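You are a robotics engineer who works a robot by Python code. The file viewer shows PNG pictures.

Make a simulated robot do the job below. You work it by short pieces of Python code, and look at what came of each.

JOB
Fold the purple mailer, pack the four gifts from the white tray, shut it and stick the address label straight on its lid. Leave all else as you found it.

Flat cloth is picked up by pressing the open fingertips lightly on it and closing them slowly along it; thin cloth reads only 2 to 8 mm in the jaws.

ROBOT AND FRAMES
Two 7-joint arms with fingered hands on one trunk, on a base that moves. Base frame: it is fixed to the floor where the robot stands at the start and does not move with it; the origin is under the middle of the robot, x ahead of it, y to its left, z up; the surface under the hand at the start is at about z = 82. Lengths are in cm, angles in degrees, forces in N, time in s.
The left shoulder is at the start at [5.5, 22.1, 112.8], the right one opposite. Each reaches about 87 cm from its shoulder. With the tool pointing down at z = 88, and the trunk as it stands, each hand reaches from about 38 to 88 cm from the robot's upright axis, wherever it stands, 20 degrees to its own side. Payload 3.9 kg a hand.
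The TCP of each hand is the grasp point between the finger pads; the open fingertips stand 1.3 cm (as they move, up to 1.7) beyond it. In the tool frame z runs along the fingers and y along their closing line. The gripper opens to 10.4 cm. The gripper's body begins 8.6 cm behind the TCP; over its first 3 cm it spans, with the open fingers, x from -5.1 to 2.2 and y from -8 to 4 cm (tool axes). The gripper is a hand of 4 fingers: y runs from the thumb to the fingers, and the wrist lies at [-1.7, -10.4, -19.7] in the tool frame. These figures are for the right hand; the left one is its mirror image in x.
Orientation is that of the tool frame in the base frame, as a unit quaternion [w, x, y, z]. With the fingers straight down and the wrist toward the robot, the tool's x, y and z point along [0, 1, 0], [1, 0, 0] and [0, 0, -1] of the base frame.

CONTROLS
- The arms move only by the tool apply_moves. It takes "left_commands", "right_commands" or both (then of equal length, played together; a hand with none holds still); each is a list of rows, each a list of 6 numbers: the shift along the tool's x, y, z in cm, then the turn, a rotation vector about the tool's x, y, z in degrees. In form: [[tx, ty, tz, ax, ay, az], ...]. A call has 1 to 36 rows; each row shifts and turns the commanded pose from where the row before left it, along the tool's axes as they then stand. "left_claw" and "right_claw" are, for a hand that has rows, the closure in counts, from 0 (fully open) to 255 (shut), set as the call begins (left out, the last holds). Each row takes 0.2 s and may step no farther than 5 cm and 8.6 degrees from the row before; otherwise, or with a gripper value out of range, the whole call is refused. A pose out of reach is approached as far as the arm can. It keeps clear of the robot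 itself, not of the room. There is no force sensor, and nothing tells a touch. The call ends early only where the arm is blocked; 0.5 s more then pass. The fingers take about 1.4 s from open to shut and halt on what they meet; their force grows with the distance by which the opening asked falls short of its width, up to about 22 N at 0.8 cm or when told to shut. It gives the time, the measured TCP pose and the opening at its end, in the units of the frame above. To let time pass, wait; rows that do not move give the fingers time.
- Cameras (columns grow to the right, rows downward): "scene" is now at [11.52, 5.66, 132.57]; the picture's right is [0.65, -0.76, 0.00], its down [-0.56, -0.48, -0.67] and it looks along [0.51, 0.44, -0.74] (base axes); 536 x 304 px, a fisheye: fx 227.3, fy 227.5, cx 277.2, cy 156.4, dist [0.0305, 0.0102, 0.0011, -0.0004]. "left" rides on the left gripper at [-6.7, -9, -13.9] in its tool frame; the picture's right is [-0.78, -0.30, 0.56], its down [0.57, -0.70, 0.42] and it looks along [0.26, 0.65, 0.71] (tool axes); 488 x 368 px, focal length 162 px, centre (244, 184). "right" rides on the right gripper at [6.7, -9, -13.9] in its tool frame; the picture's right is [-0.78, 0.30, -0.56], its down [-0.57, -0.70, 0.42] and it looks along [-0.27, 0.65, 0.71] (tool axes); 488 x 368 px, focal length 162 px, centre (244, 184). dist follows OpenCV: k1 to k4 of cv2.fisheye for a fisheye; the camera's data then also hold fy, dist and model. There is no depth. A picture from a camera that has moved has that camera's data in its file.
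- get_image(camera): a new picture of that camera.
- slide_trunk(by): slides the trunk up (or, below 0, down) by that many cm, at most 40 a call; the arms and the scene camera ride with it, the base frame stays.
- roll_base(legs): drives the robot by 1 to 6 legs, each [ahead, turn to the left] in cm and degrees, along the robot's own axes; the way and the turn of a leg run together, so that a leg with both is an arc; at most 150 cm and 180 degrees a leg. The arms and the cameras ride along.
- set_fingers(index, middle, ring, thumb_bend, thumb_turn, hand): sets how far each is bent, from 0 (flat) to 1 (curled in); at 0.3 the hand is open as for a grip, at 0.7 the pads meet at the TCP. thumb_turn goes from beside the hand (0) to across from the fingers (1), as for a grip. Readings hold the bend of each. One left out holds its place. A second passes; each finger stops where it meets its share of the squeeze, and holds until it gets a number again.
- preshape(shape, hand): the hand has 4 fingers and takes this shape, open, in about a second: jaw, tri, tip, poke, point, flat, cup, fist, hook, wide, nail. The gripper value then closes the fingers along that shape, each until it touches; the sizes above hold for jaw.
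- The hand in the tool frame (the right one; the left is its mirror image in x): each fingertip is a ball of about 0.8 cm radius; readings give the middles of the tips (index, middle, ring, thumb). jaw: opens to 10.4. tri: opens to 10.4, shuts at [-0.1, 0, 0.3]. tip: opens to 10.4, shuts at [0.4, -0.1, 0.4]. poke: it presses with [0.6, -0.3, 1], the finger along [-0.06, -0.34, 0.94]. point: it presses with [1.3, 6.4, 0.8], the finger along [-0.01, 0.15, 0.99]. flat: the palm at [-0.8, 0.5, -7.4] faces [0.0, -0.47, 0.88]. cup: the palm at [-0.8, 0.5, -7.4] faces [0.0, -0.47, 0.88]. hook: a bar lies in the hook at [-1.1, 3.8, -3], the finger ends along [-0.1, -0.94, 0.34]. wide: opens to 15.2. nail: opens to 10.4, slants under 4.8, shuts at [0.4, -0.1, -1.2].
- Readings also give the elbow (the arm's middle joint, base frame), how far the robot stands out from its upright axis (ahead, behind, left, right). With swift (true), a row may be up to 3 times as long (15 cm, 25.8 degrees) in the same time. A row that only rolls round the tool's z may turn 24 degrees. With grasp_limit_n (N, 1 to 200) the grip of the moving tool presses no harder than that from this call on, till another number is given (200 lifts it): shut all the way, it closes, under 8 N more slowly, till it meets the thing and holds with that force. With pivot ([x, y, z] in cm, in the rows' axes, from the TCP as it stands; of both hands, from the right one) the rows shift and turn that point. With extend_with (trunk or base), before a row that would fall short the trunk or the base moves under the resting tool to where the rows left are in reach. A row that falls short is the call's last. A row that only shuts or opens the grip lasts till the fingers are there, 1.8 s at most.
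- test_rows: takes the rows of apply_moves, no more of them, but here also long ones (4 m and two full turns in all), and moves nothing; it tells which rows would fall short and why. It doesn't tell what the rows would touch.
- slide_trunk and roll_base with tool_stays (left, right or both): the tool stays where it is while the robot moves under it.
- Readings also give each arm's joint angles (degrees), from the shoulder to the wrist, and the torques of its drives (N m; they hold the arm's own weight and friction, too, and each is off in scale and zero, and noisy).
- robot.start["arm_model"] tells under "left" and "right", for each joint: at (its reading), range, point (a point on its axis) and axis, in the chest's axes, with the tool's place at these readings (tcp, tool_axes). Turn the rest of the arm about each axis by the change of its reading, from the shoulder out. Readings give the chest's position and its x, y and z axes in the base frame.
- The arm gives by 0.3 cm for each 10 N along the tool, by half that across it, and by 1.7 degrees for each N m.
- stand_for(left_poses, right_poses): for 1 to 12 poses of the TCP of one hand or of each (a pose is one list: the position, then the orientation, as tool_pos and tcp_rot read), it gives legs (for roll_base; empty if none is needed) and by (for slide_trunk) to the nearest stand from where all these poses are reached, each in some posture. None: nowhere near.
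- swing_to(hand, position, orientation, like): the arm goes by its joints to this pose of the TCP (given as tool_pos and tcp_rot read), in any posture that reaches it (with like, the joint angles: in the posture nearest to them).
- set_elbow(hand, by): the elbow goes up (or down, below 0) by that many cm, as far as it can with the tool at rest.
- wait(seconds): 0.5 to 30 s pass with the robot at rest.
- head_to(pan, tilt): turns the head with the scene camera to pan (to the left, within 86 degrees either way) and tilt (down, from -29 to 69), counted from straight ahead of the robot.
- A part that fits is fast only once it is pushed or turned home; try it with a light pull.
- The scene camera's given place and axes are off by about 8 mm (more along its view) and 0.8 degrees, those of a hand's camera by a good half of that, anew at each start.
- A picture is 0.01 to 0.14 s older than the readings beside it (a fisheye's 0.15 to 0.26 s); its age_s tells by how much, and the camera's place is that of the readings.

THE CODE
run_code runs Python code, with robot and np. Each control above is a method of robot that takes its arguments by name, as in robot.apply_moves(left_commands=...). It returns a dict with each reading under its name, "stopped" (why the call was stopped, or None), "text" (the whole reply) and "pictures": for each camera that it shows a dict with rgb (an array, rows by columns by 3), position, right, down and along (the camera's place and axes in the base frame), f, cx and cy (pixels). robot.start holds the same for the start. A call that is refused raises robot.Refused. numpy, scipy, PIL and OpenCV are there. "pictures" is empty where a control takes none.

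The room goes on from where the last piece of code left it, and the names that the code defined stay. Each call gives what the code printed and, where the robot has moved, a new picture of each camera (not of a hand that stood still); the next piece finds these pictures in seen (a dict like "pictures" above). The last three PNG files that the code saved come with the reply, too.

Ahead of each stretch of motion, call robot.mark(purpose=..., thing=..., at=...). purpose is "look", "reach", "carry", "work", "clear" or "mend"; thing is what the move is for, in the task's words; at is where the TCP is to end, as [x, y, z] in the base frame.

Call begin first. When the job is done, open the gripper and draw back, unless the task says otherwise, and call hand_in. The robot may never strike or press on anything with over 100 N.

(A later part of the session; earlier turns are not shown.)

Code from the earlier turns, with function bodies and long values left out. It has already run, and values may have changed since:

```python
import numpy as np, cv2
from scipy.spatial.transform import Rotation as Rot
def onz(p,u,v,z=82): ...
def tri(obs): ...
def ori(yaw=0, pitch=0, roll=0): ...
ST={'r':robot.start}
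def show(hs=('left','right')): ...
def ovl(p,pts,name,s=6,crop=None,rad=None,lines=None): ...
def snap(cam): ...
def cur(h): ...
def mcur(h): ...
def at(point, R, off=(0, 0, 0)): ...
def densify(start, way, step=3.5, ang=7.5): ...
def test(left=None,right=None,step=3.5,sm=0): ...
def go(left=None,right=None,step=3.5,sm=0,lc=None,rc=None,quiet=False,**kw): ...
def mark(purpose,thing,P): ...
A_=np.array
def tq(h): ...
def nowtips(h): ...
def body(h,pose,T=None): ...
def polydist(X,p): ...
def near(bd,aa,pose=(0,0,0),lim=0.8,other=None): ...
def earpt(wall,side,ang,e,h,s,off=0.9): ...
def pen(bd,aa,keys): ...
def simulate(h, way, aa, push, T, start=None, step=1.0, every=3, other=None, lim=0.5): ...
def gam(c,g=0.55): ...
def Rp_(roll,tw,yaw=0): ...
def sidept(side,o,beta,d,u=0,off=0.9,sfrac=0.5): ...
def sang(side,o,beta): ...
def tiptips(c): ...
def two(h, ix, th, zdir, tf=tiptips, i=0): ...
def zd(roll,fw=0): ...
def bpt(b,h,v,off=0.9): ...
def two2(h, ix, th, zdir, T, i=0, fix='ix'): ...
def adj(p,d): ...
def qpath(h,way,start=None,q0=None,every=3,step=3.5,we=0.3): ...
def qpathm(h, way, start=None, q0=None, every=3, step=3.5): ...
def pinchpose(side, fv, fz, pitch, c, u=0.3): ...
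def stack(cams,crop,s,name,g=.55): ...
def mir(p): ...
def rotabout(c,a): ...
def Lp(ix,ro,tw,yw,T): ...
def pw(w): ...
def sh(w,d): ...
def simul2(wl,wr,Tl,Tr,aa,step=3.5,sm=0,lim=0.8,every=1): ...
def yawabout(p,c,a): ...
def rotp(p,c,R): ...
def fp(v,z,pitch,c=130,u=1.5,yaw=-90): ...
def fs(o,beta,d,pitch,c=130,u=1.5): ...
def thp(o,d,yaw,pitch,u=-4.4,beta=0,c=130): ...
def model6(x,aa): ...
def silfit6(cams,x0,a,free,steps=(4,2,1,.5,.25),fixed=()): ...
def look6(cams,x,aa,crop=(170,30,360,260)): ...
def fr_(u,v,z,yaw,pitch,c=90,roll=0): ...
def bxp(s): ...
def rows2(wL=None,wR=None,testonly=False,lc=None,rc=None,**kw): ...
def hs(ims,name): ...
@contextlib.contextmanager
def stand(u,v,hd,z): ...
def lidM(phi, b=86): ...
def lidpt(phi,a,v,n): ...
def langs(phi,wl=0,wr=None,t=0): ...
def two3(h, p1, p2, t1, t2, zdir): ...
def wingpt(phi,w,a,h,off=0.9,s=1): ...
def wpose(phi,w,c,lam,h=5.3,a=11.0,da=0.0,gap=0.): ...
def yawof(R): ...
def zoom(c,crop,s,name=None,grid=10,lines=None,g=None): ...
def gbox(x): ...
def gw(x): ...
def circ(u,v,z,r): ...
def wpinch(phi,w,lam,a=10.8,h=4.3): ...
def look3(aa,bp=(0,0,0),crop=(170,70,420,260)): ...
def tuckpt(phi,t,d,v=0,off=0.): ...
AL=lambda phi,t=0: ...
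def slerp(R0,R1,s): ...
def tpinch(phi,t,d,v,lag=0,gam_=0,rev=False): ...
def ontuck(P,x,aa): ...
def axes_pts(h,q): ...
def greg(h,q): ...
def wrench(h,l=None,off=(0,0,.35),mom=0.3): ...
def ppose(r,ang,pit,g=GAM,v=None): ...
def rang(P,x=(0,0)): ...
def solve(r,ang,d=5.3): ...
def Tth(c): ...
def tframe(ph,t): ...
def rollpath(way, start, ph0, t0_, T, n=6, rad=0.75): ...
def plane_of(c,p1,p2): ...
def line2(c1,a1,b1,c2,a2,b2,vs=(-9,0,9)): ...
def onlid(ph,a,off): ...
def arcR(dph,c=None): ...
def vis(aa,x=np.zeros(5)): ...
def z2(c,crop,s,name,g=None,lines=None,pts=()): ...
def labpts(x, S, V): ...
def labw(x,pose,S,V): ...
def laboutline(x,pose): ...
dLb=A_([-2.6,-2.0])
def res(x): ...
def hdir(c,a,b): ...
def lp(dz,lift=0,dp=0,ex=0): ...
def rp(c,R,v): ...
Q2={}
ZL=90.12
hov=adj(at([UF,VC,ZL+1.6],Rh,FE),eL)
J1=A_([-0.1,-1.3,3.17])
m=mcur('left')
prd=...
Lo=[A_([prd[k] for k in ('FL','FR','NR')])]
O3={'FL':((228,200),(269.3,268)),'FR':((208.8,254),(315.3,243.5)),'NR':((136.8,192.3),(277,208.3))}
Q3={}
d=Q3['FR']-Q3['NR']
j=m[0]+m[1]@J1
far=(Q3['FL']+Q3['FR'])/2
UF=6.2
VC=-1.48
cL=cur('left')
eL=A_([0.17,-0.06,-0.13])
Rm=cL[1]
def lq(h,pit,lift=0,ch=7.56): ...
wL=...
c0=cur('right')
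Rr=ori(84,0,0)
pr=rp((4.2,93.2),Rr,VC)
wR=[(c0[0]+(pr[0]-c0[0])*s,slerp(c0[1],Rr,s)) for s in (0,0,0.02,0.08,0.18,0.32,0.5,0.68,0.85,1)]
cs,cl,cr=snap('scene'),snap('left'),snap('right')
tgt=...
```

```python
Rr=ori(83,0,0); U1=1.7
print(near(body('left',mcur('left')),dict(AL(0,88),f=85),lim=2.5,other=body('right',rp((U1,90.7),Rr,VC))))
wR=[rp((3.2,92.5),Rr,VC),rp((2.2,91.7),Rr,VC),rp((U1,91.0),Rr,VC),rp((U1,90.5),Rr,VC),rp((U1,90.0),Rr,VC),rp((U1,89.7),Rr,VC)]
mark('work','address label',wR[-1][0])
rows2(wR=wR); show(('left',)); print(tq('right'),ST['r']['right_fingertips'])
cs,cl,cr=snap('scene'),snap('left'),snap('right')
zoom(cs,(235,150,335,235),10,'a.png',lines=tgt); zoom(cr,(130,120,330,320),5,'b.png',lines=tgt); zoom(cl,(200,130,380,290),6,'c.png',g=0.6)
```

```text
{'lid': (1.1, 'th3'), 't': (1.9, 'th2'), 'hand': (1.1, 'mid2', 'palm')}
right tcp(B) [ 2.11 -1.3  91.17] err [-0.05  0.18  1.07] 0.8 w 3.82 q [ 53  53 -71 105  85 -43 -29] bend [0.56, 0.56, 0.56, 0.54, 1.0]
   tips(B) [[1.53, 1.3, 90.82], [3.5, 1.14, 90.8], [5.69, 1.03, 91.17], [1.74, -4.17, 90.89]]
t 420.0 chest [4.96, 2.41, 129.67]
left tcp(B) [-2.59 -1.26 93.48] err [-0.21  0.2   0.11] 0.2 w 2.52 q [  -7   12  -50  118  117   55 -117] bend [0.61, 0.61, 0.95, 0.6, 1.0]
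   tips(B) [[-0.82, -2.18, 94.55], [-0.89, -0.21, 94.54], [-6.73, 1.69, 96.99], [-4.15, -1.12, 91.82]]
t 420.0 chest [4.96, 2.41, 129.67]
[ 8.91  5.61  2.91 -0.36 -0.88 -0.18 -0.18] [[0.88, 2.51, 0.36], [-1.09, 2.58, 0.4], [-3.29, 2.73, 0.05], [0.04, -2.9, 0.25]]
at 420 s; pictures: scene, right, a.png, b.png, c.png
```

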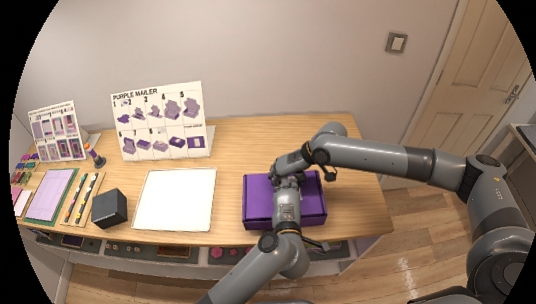

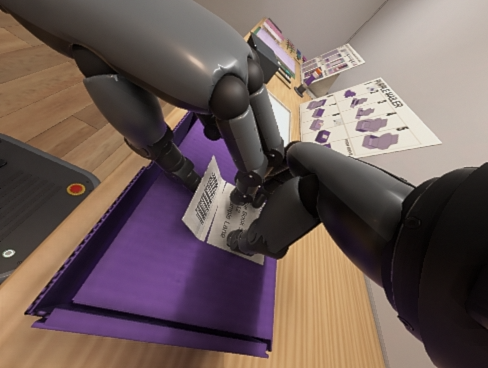

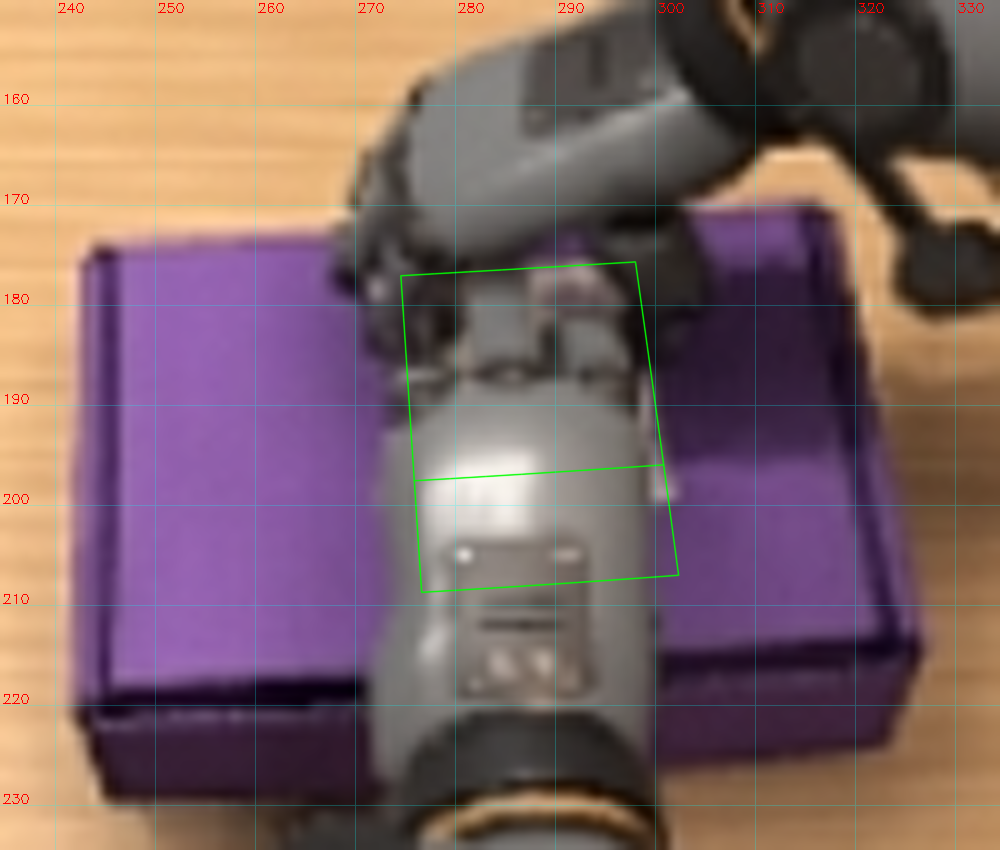

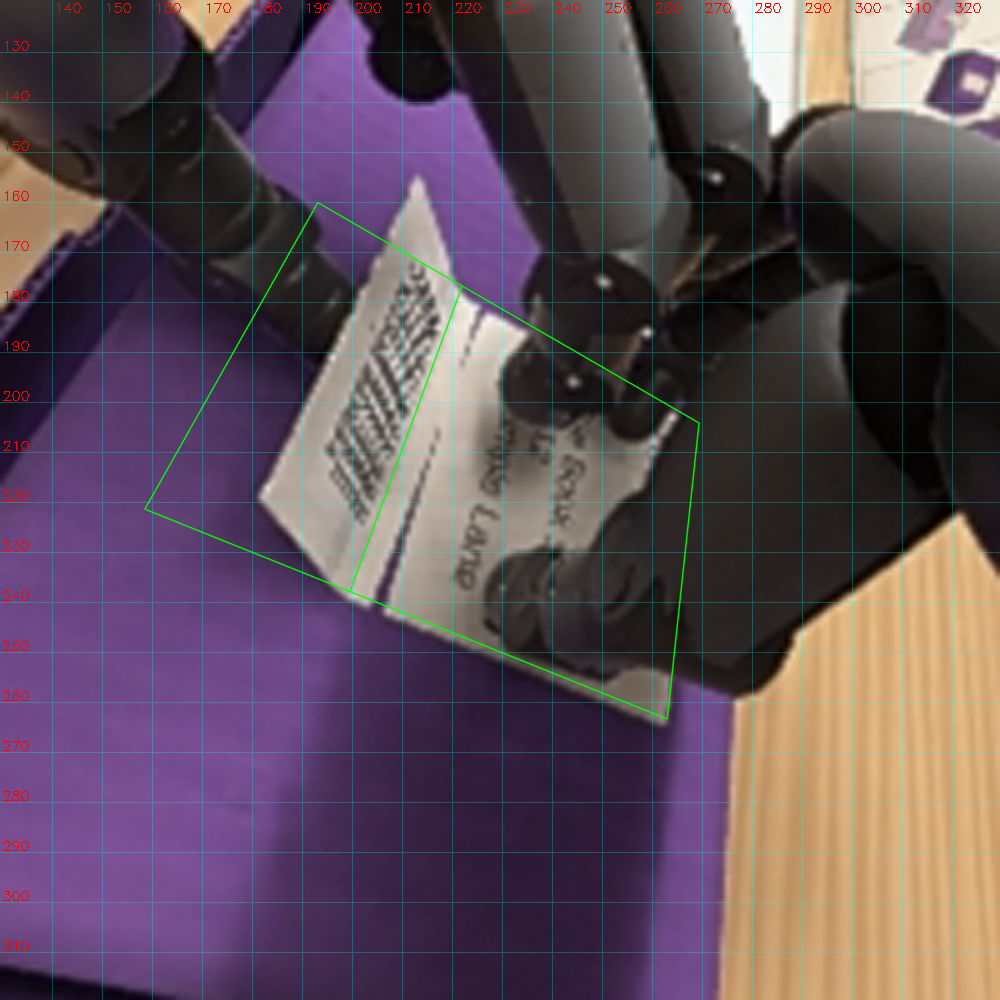

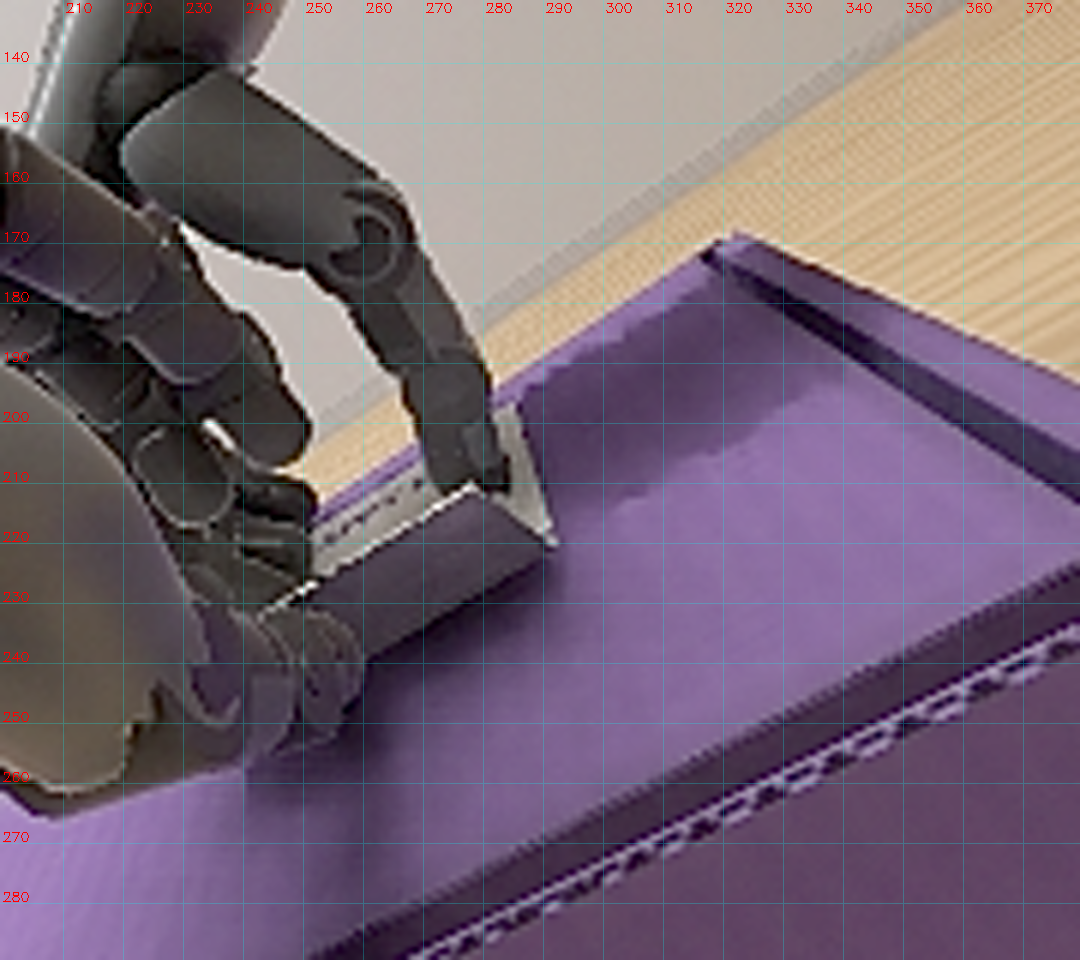

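```python
cL=cur('left')
wL=[adj(cL,A_(d)) for d in ((-0.3,0,-0.15),(-0.7,0,-0.3),(-1.1,0,-0.4))]
mark('clear','address label',wL[-1][0])
rows2(wL); show(('right',)); print(tq('left'),ST['r']['left_fingertips'])
cs,cl,cr=snap('scene'),snap('left'),snap('right')
zoom(cr,(130,120,330,320),5,'b.png',lines=tgt); zoom(cl,(200,130,380,290),6,'c.png',g=0.6)
```

```text
left tcp(B) [-3.49 -1.3  93.01] err [-0.    0.17  0.04] 0.3 w 2.44 q [  -9   12  -52  118  115   56 -116] bend [0.61, 0.61, 0.95, 0.61, 1.0]
   tips(B) [[-1.73, -2.22, 94.08], [-1.79, -0.25, 94.07], [-7.62, 1.67, 96.52], [-4.96, -1.27, 91.34]]
t 421.1 chest [4.97, 2.44, 129.66]
right tcp(B) [ 2.1  -1.34 91.17] err [-0.06  0.14  1.07] 0.6 w 3.72 q [ 53  53 -71 105  85 -44 -29] bend [0.56, 0.56, 0.56, 0.56, 1.0]
   tips(B) [[1.54, 1.27, 90.77], [3.49, 1.1, 90.79], [5.69, 0.99, 91.16], [1.87, -4.04, 90.82]]
t 421.1 chest [4.97, 2.44, 129.66]
[ 3.48 -5.45 -2.35 10.79 -0.13 -0.76  0.06] [[-0.92, 2.03, 0.38], [1.05, 1.97, 0.35], [2.97, -0.74, -5.37], [0.02, -2.21, 0.26]]
at 421 s; pictures: scene, left, b.png, c.png
```

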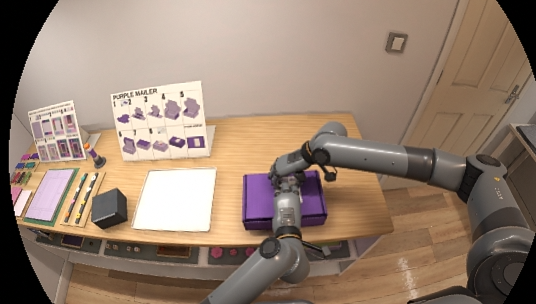

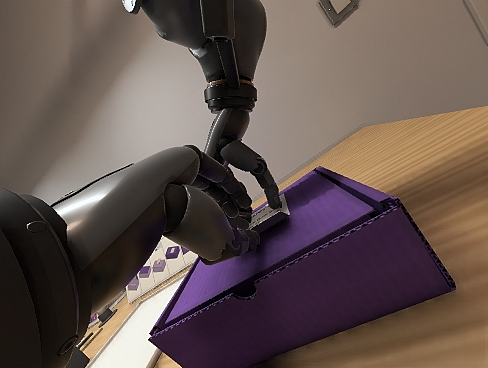

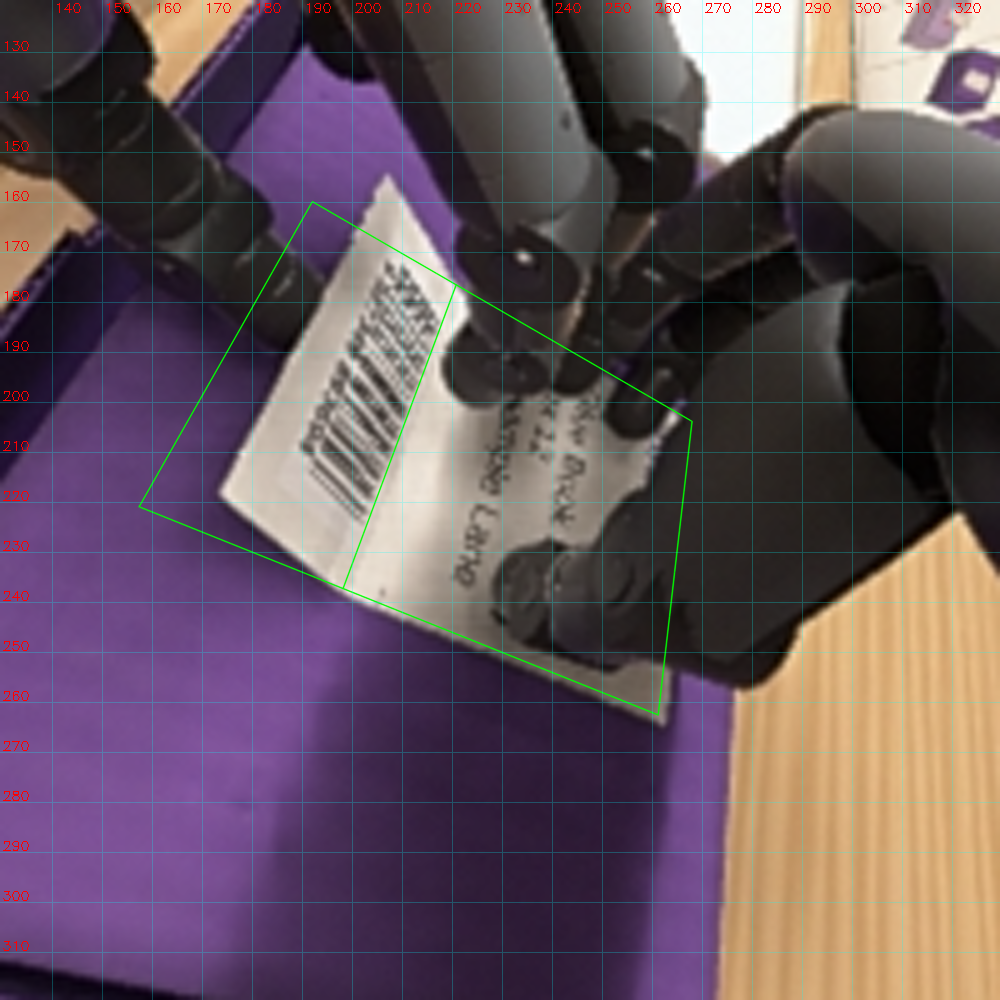

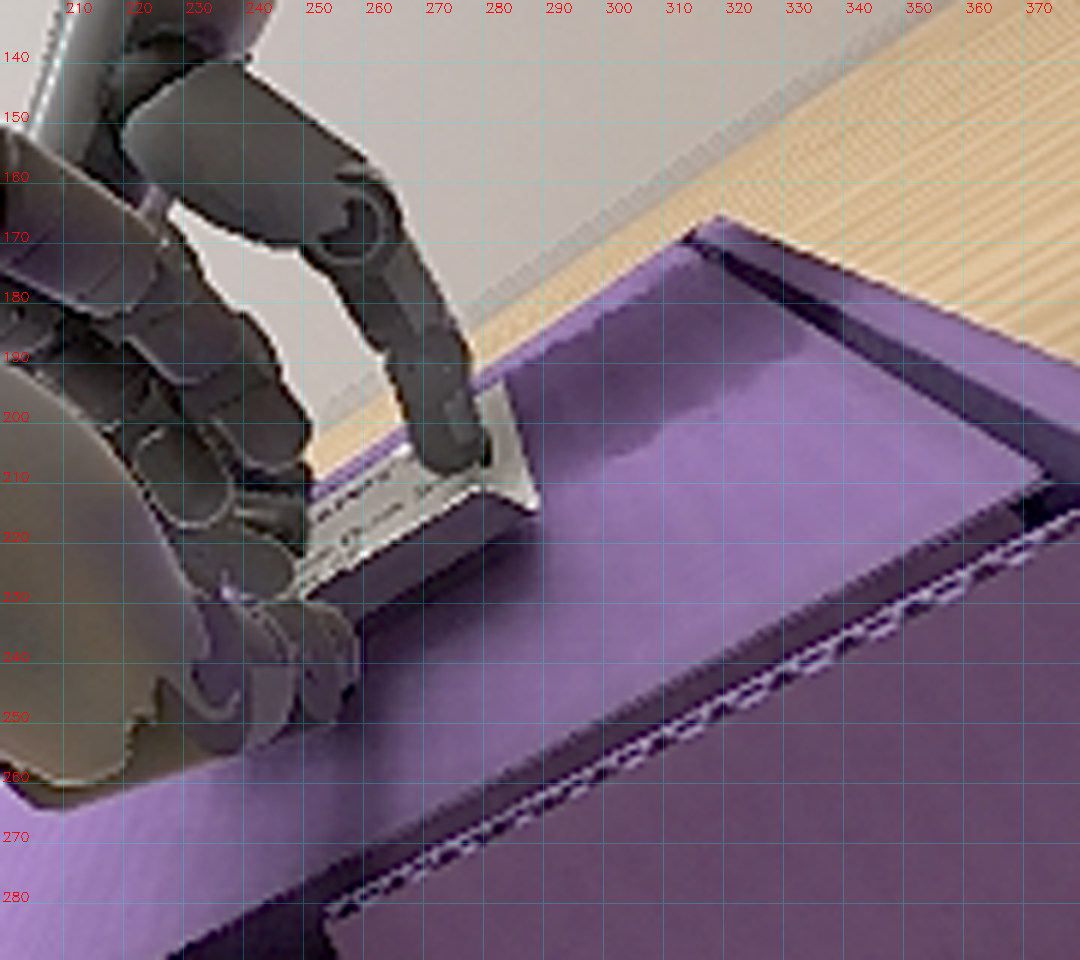

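```python
cL=cur('left')
wL=[adj(cL,A_(d)) for d in ((-0.45,0,-0.03),(-0.95,0,-0.05),(-1.5,0,-0.05))]
mark('clear','address label',wL[-1][0])
rows2(wL); show(('right',)); print(tq('left'),ST['r']['left_fingertips'])
cs,cl,cr=snap('scene'),snap('left'),snap('right')
zoom(cr,(130,120,330,320),5,'b.png',lines=tgt); zoom(cl,(200,130,380,290),6,'c.png',g=0.6)
```

```text
left tcp(B) [-5.23 -1.34 93.17] err [-0.24  0.13  0.25] 0.2 w 2.5 q [ -10   13  -53  120  114   57 -115] bend [0.61, 0.61, 0.95, 0.6, 1.0]
   tips(B) [[-3.46, -2.26, 94.24], [-3.53, -0.29, 94.23], [-9.36, 1.62, 96.68], [-6.6, -1.36, 91.54]]
t 422.8 chest [4.91, 2.4, 129.66]
right tcp(B) [ 2.11 -1.34 91.18] err [-0.05  0.13  1.08] 0.9 w 3.63 q [ 53  53 -71 105  85 -44 -29] bend [0.56, 0.56, 0.56, 0.56, 1.0]
   tips(B) [[1.55, 1.27, 90.77], [3.49, 1.1, 90.8], [5.69, 0.99, 91.18], [1.9, -3.98, 90.87]]
t 422.8 chest [4.91, 2.4, 129.66]
[ 3.49 -4.92 -0.83  9.09 -0.47 -0.54  0.02] [[-0.92, 2.03, 0.38], [1.05, 1.97, 0.35], [2.97, -0.74, -5.37], [-0.02, -2.11, 0.3]]
at 423 s; pictures: scene, left, b.png, c.png
```

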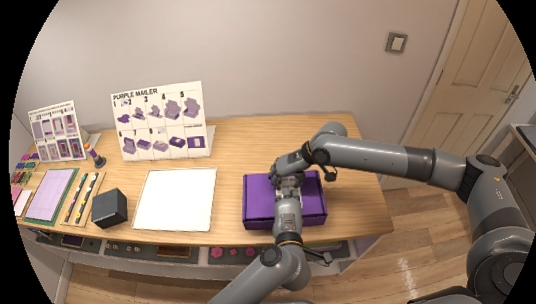

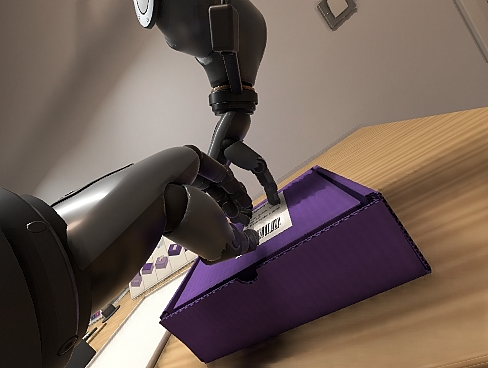

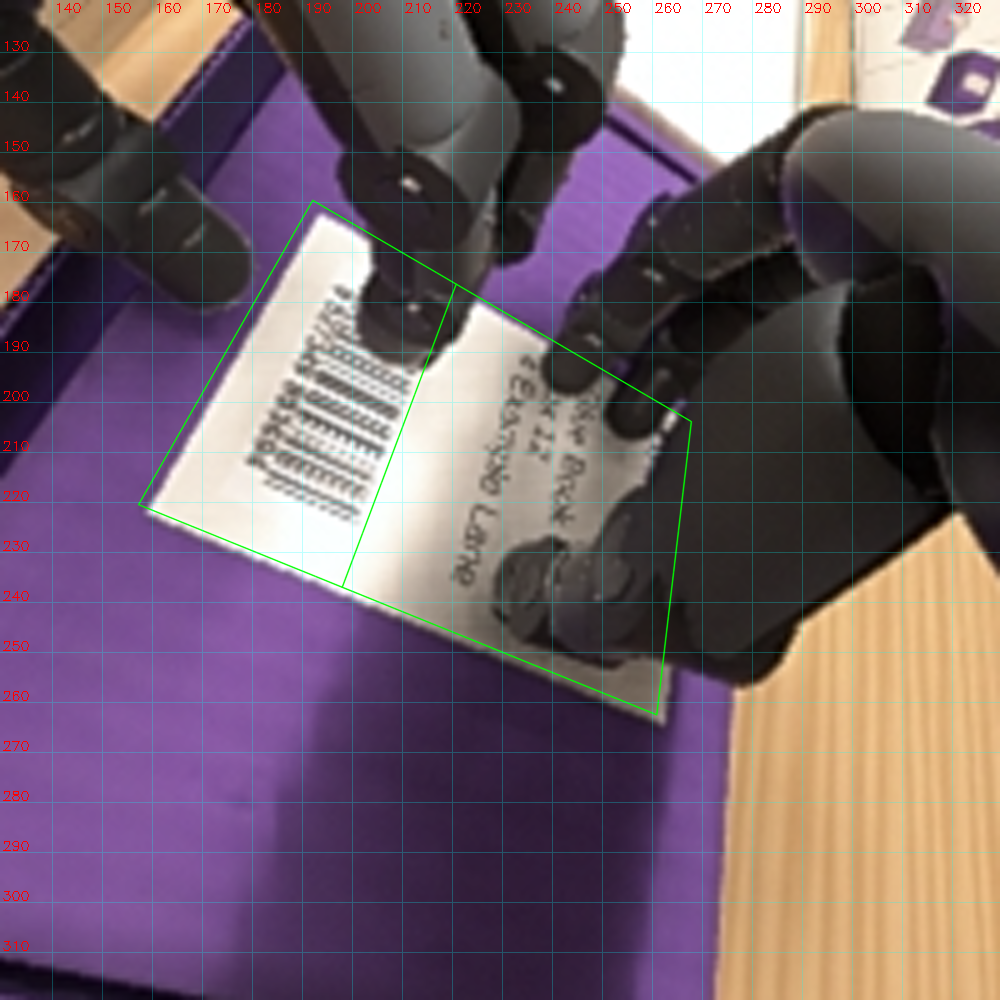

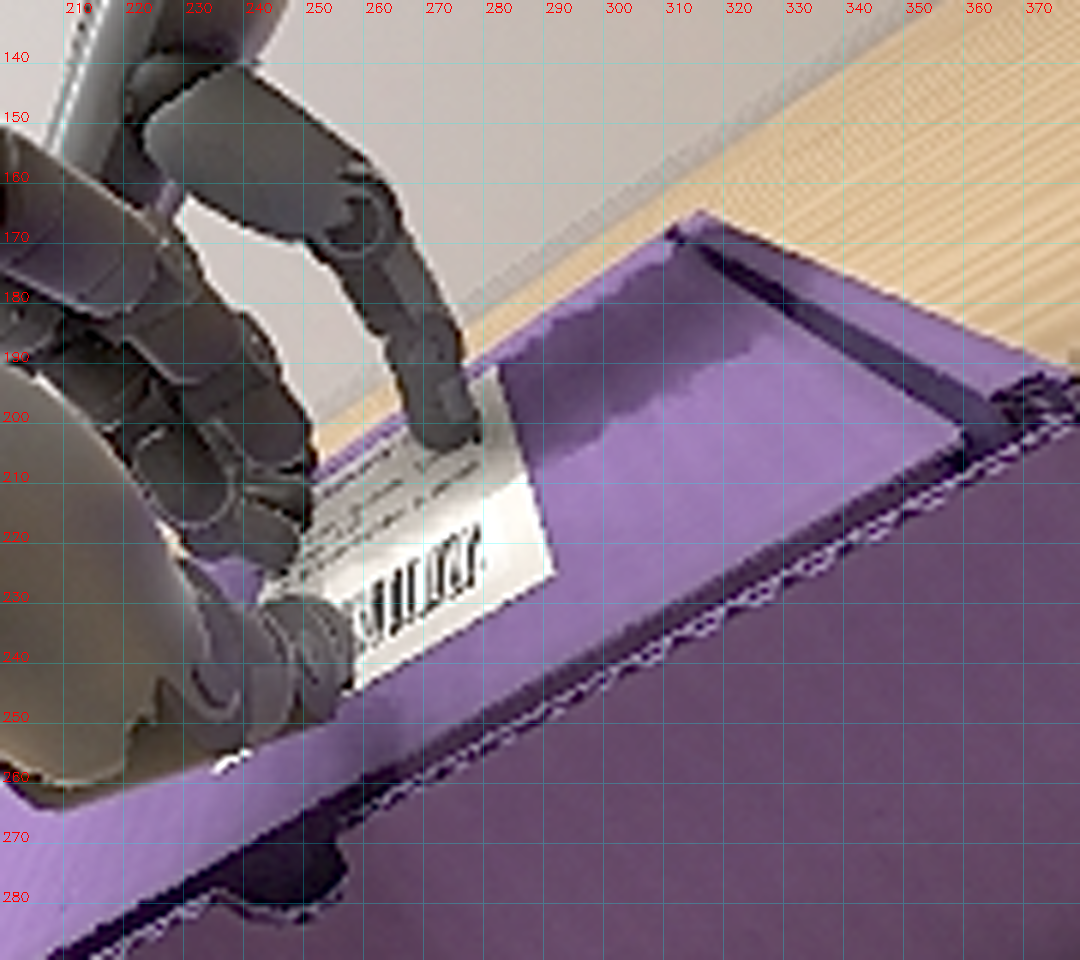

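```python
cL=cur('left'); Rr=ori(85,0,0)
Rl1=ori(-3,52,0); Rl2=ori(0,63,0)
wL1=densify(cL,[(cL[0]+[-1.2,0.3,1.6],cL[1],0.8),(A_([-7,6,96.5]),slerp(cL[1],Rl1,.6),2.4),(A_([-6.5,14,96.5]),Rl1,2.6)])
U2=4.9; U3=-3.8
wR1=[rp((U1,90.8),ori(83,0,0),VC),rp((U1+0.5,91.7),ori(84,0,0),VC),rp((3.6,92.0),Rr,VC),rp((U2-0.2,91.5),Rr,VC),rp((U2,90.7),Rr,VC),rp((U2,90.1),Rr,VC),rp((U2,89.75),Rr,VC)]
n=max(len(wL1),len(wR1)); wR1+= [wR1[-1]]*(n-len(wR1)); wL1+=[wL1[-1]]*(n-len(wL1)); print(n)
rows2(wL1,wR1,testonly=True)
mark('work','address label',wR1[-1][0])
rows2(wL1,wR1); cr1=snap('right')
wR2=[rp((U2,90.8),Rr,VC),rp((U2-0.6,91.8),Rr,VC),rp((2,92.3),Rr,VC),rp((-1,92.3),Rr,VC),rp((U3+0.6,91.7),Rr,VC),rp((U3,90.8),Rr,VC),rp((U3,90.2),Rr,VC),rp((U3,89.7),Rr,VC),rp((U3,89.55),Rr,VC),rp((U3,89.55),Rr,VC)]
cL=cur('left'); pe=A_([-6,33,96]); wL2=[(cL[0]+(pe-cL[0])*s,slerp(cL[1],Rl2,s)) for s in (.13,.27,.41,.55,.68,.8,.89,.96,1,1)]
rows2(wL2,wR2,testonly=True)
mark('work','address label',wR2[-1][0])
rows2(wL2,wR2,lc=0); print(tq('right'))
cs,cl,cr=snap('scene'),snap('left'),snap('right')
zoom(cr1,(100,110,300,310),5,'a.png',lines=tgt); ovl(gam(cr,.8),[],'b.png',2.5,lines=tgt); ovl(gam(cl,.6),[],'c.png',2.5)
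```

```text
11
every row is in reach
left fingertips at the last pose, as now bent (base frame): [[40.7, 30.4, 98.0], [39.9, 32.2, 98.1], [33.4, 31.7, 99.5], [37.9, 30.3, 94.9]]
right fingertips at the last pose, as now bent (base frame): [[54.5, 23.7, 90.0], [56.4, 24.4, 90.0], [58.3, 25.2, 90.4], [57.2, 19.1, 90.1]]
[np.float64(2.0), np.float64(1.4)]
left tcp(B) [-6.69 14.13 96.82] err [-0.19  0.13  0.32] 0.2 w 2.5 q [-22  43 -41 138 109  46 -94] bend [0.61, 0.61, 0.95, 0.6, 1.0]
   tips(B) [[-5.19, 13.12, 98.18], [-5.14, 15.09, 98.15], [-11.2, 17.36, 99.55], [-7.76, 14.17, 94.97]]
right tcp(B) [ 5.34 -1.27 91.27] err [-0.02  0.19  1.12] 0.5 w 3.81 q [ 54  48 -69  96  91 -47 -37] bend [0.56, 0.56, 0.56, 0.55, 1.0]
   tips(B) [[4.7, 1.32, 90.86], [6.65, 1.21, 90.88], [8.85, 1.17, 91.25], [5.12, -4.05, 91.07]]
t 425.5 chest [4.86, 2.33, 129.6]
every row is in reach
left fingertips at the last pose, as now bent (base frame): [[33.0, 47.9, 97.8], [32.0, 49.6, 97.9], [25.5, 48.7, 98.1], [30.8, 47.9, 94.2]]
right fingertips at the last pose, as now bent (base frame): [[46.6, 20.0, 89.8], [48.5, 20.7, 89.8], [50.4, 21.5, 90.2], [49.3, 15.3, 89.9]]
[np.float64(2.7), np.float64(3.0)]
left tcp(B) [-6.02 33.23 96.14] err [-0.02  0.23  0.14] 0.4 w 10.35 q [-32  60 -27 127  82  51 -48] bend [0.3, 0.3, 0.95, 0.3, 0.98]
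   tips(B) [[-3.04, 32.05, 101.32], [-2.93, 34.31, 101.32], [-11.13, 36.23, 97.92], [-8.66, 33.26, 90.76]]
right tcp(B) [-3.38 -1.32 91.07] err [-0.04  0.14  1.12] 0.5 w 3.61 q [ 48  57 -72 116  77 -42 -23] bend [0.57, 0.57, 0.56, 0.56, 1.0]
   tips(B) [[-4.03, 1.13, 90.63], [-2.13, 1.07, 90.85], [0.13, 1.14, 91.04], [-3.61, -4.02, 90.74]]
t 428.0 chest [4.89, 2.38, 129.83]
[ 6.36  5.22  2.48 -0.26 -0.43 -0.34 -0.2 ]
at 428 s; pictures: scene, right, left, a.png, b.png, c.png
```

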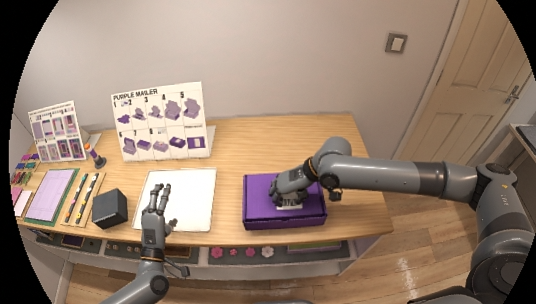

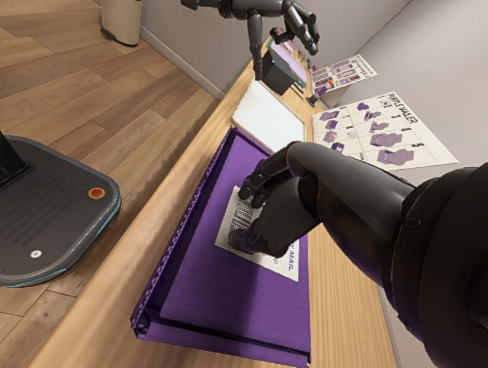

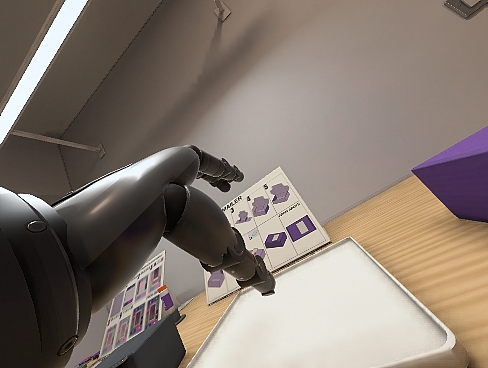

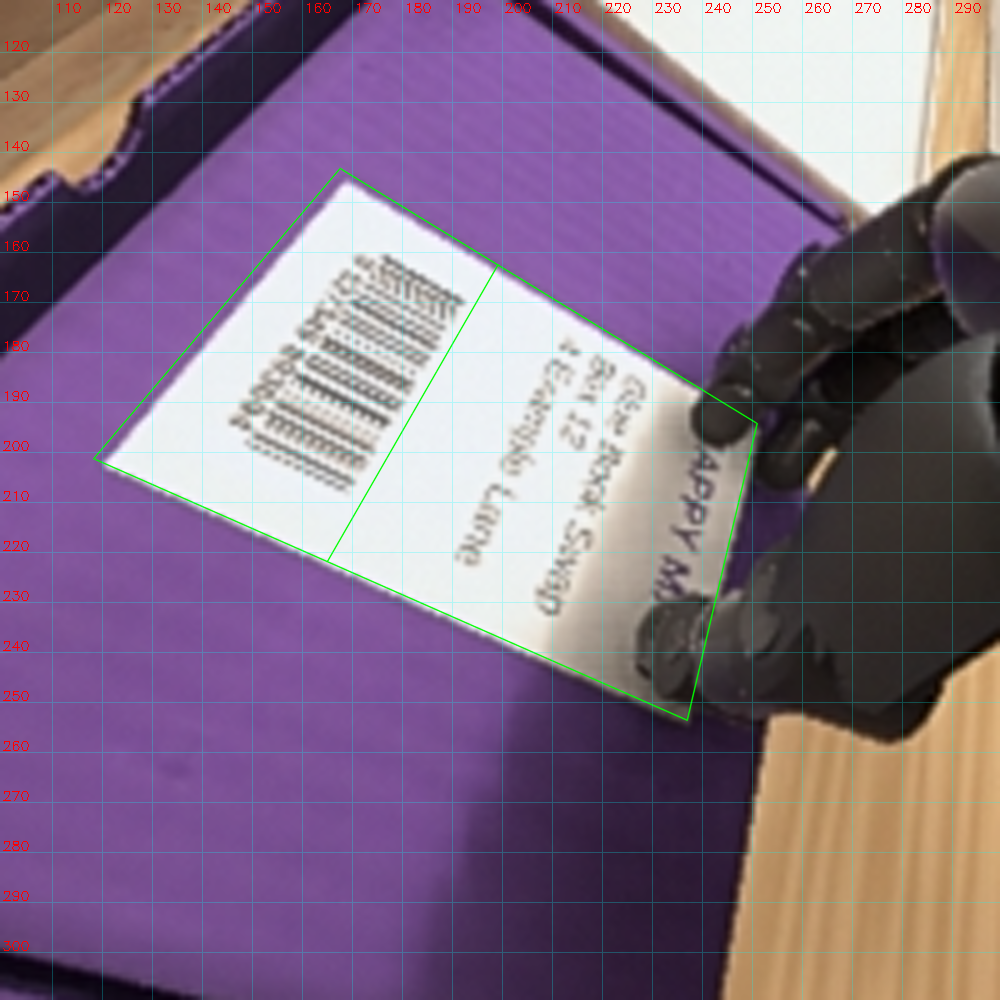

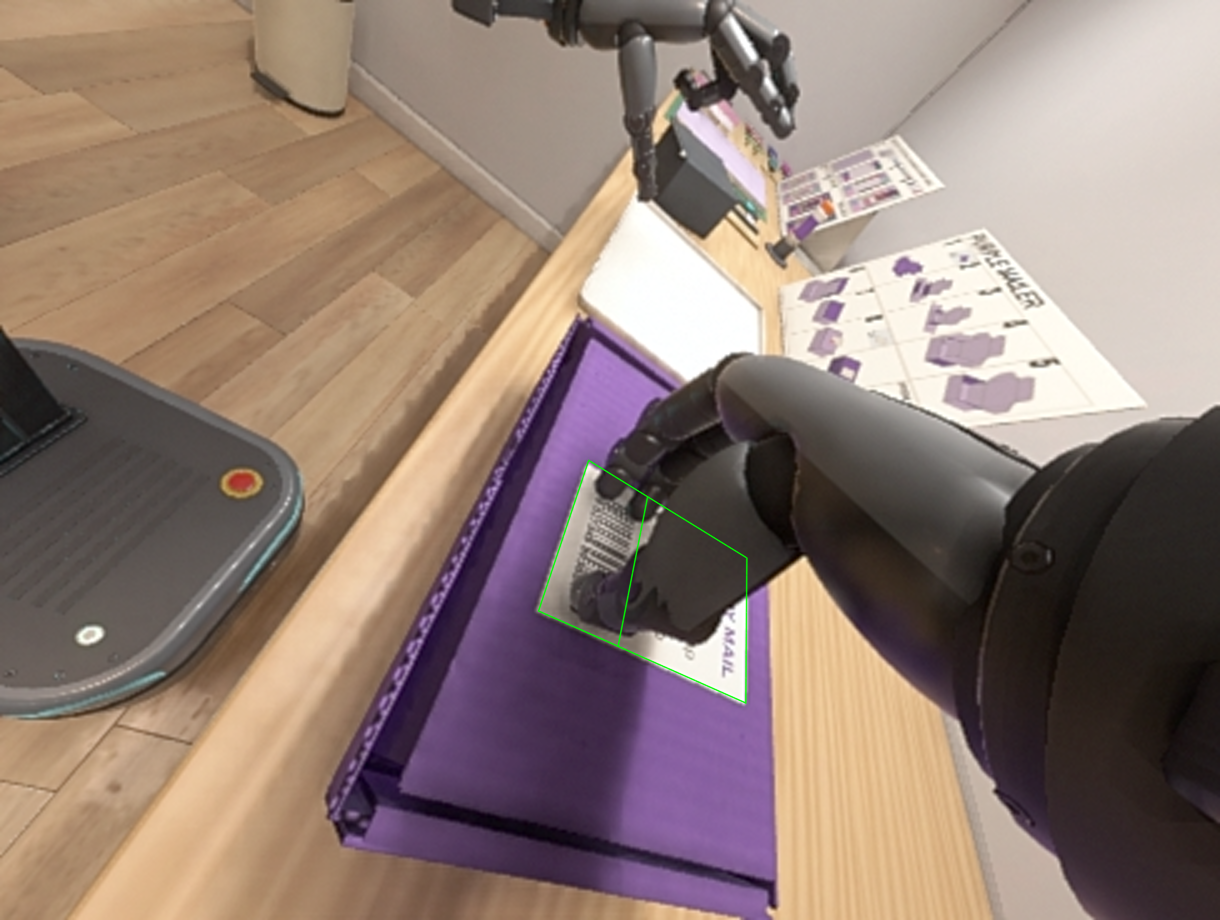

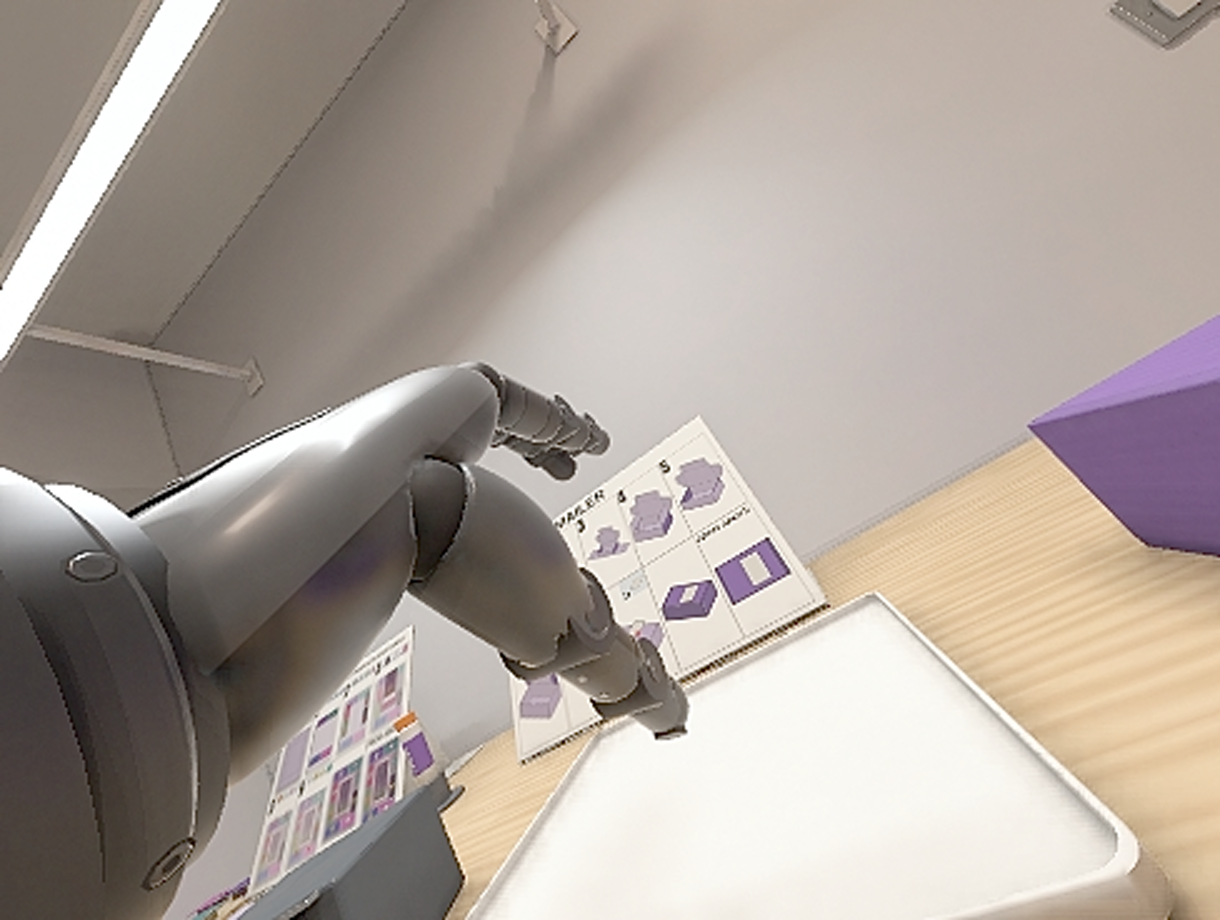

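```python
c0=cur('right'); pe=(A_([-3,-28,100]),ori(65,10,0))
w=[(c0[0]+[0,-3,7],c0[1],2.0),pe+(3.5,)]
test(right=[(c0[0]+[0,0,3],c0[1],1.0)]+w)
mark('clear','purple mailer',pe[0])
go(right=[(c0[0]+[0,0,3],c0[1],1.0)],quiet=True)
go(right=w,sm=2,rc=0); show(('left',))
cs,cl,cr=snap('scene'),snap('left'),snap('right')
ovl(cs,[],'a.png',2.5); zoom(cs,(235,160,335,235),10,'b.png',grid=1000); ovl(gam(cr,.8),[],'c.png',2.5)
```

```text
13 rows: every row is in reach
right fingertips at the last pose, as now bent (base frame): [[59.0, -3.5, 100.2], [61.0, -3.5, 100.3], [63.1, -3.4, 100.6], [59.9, -8.7, 99.4]]
right tcp(B) [ -2.9  -28.06 100.17] err [ 0.1  -0.06  0.17] 0.2 w 9.56 q [ 29 102 -49 116 142 -38 -72] bend [0.31, 0.3, 0.3, 0.36, 0.97]
   tips(B) [[-1.49, -22.33, 100.95], [0.6, -23.06, 100.88], [2.78, -24.23, 101.08], [-5.39, -33.4, 99.02]]
t 431.7 chest [4.99, 2.54, 129.84]
left tcp(B) [-5.76 33.23 96.15] err [0.24 0.23 0.15] 0.5 w 10.35 q [-32  60 -27 127  82  51 -48] bend [0.3, 0.3, 0.95, 0.3, 0.98]
   tips(B) [[-2.77, 32.05, 101.32], [-2.65, 34.31, 101.32], [-10.85, 36.25, 97.94], [-8.4, 33.27, 90.77]]
t 431.7 chest [4.99, 2.54, 129.84]
at 432 s; pictures: scene, right, a.png, b.png, c.png
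```

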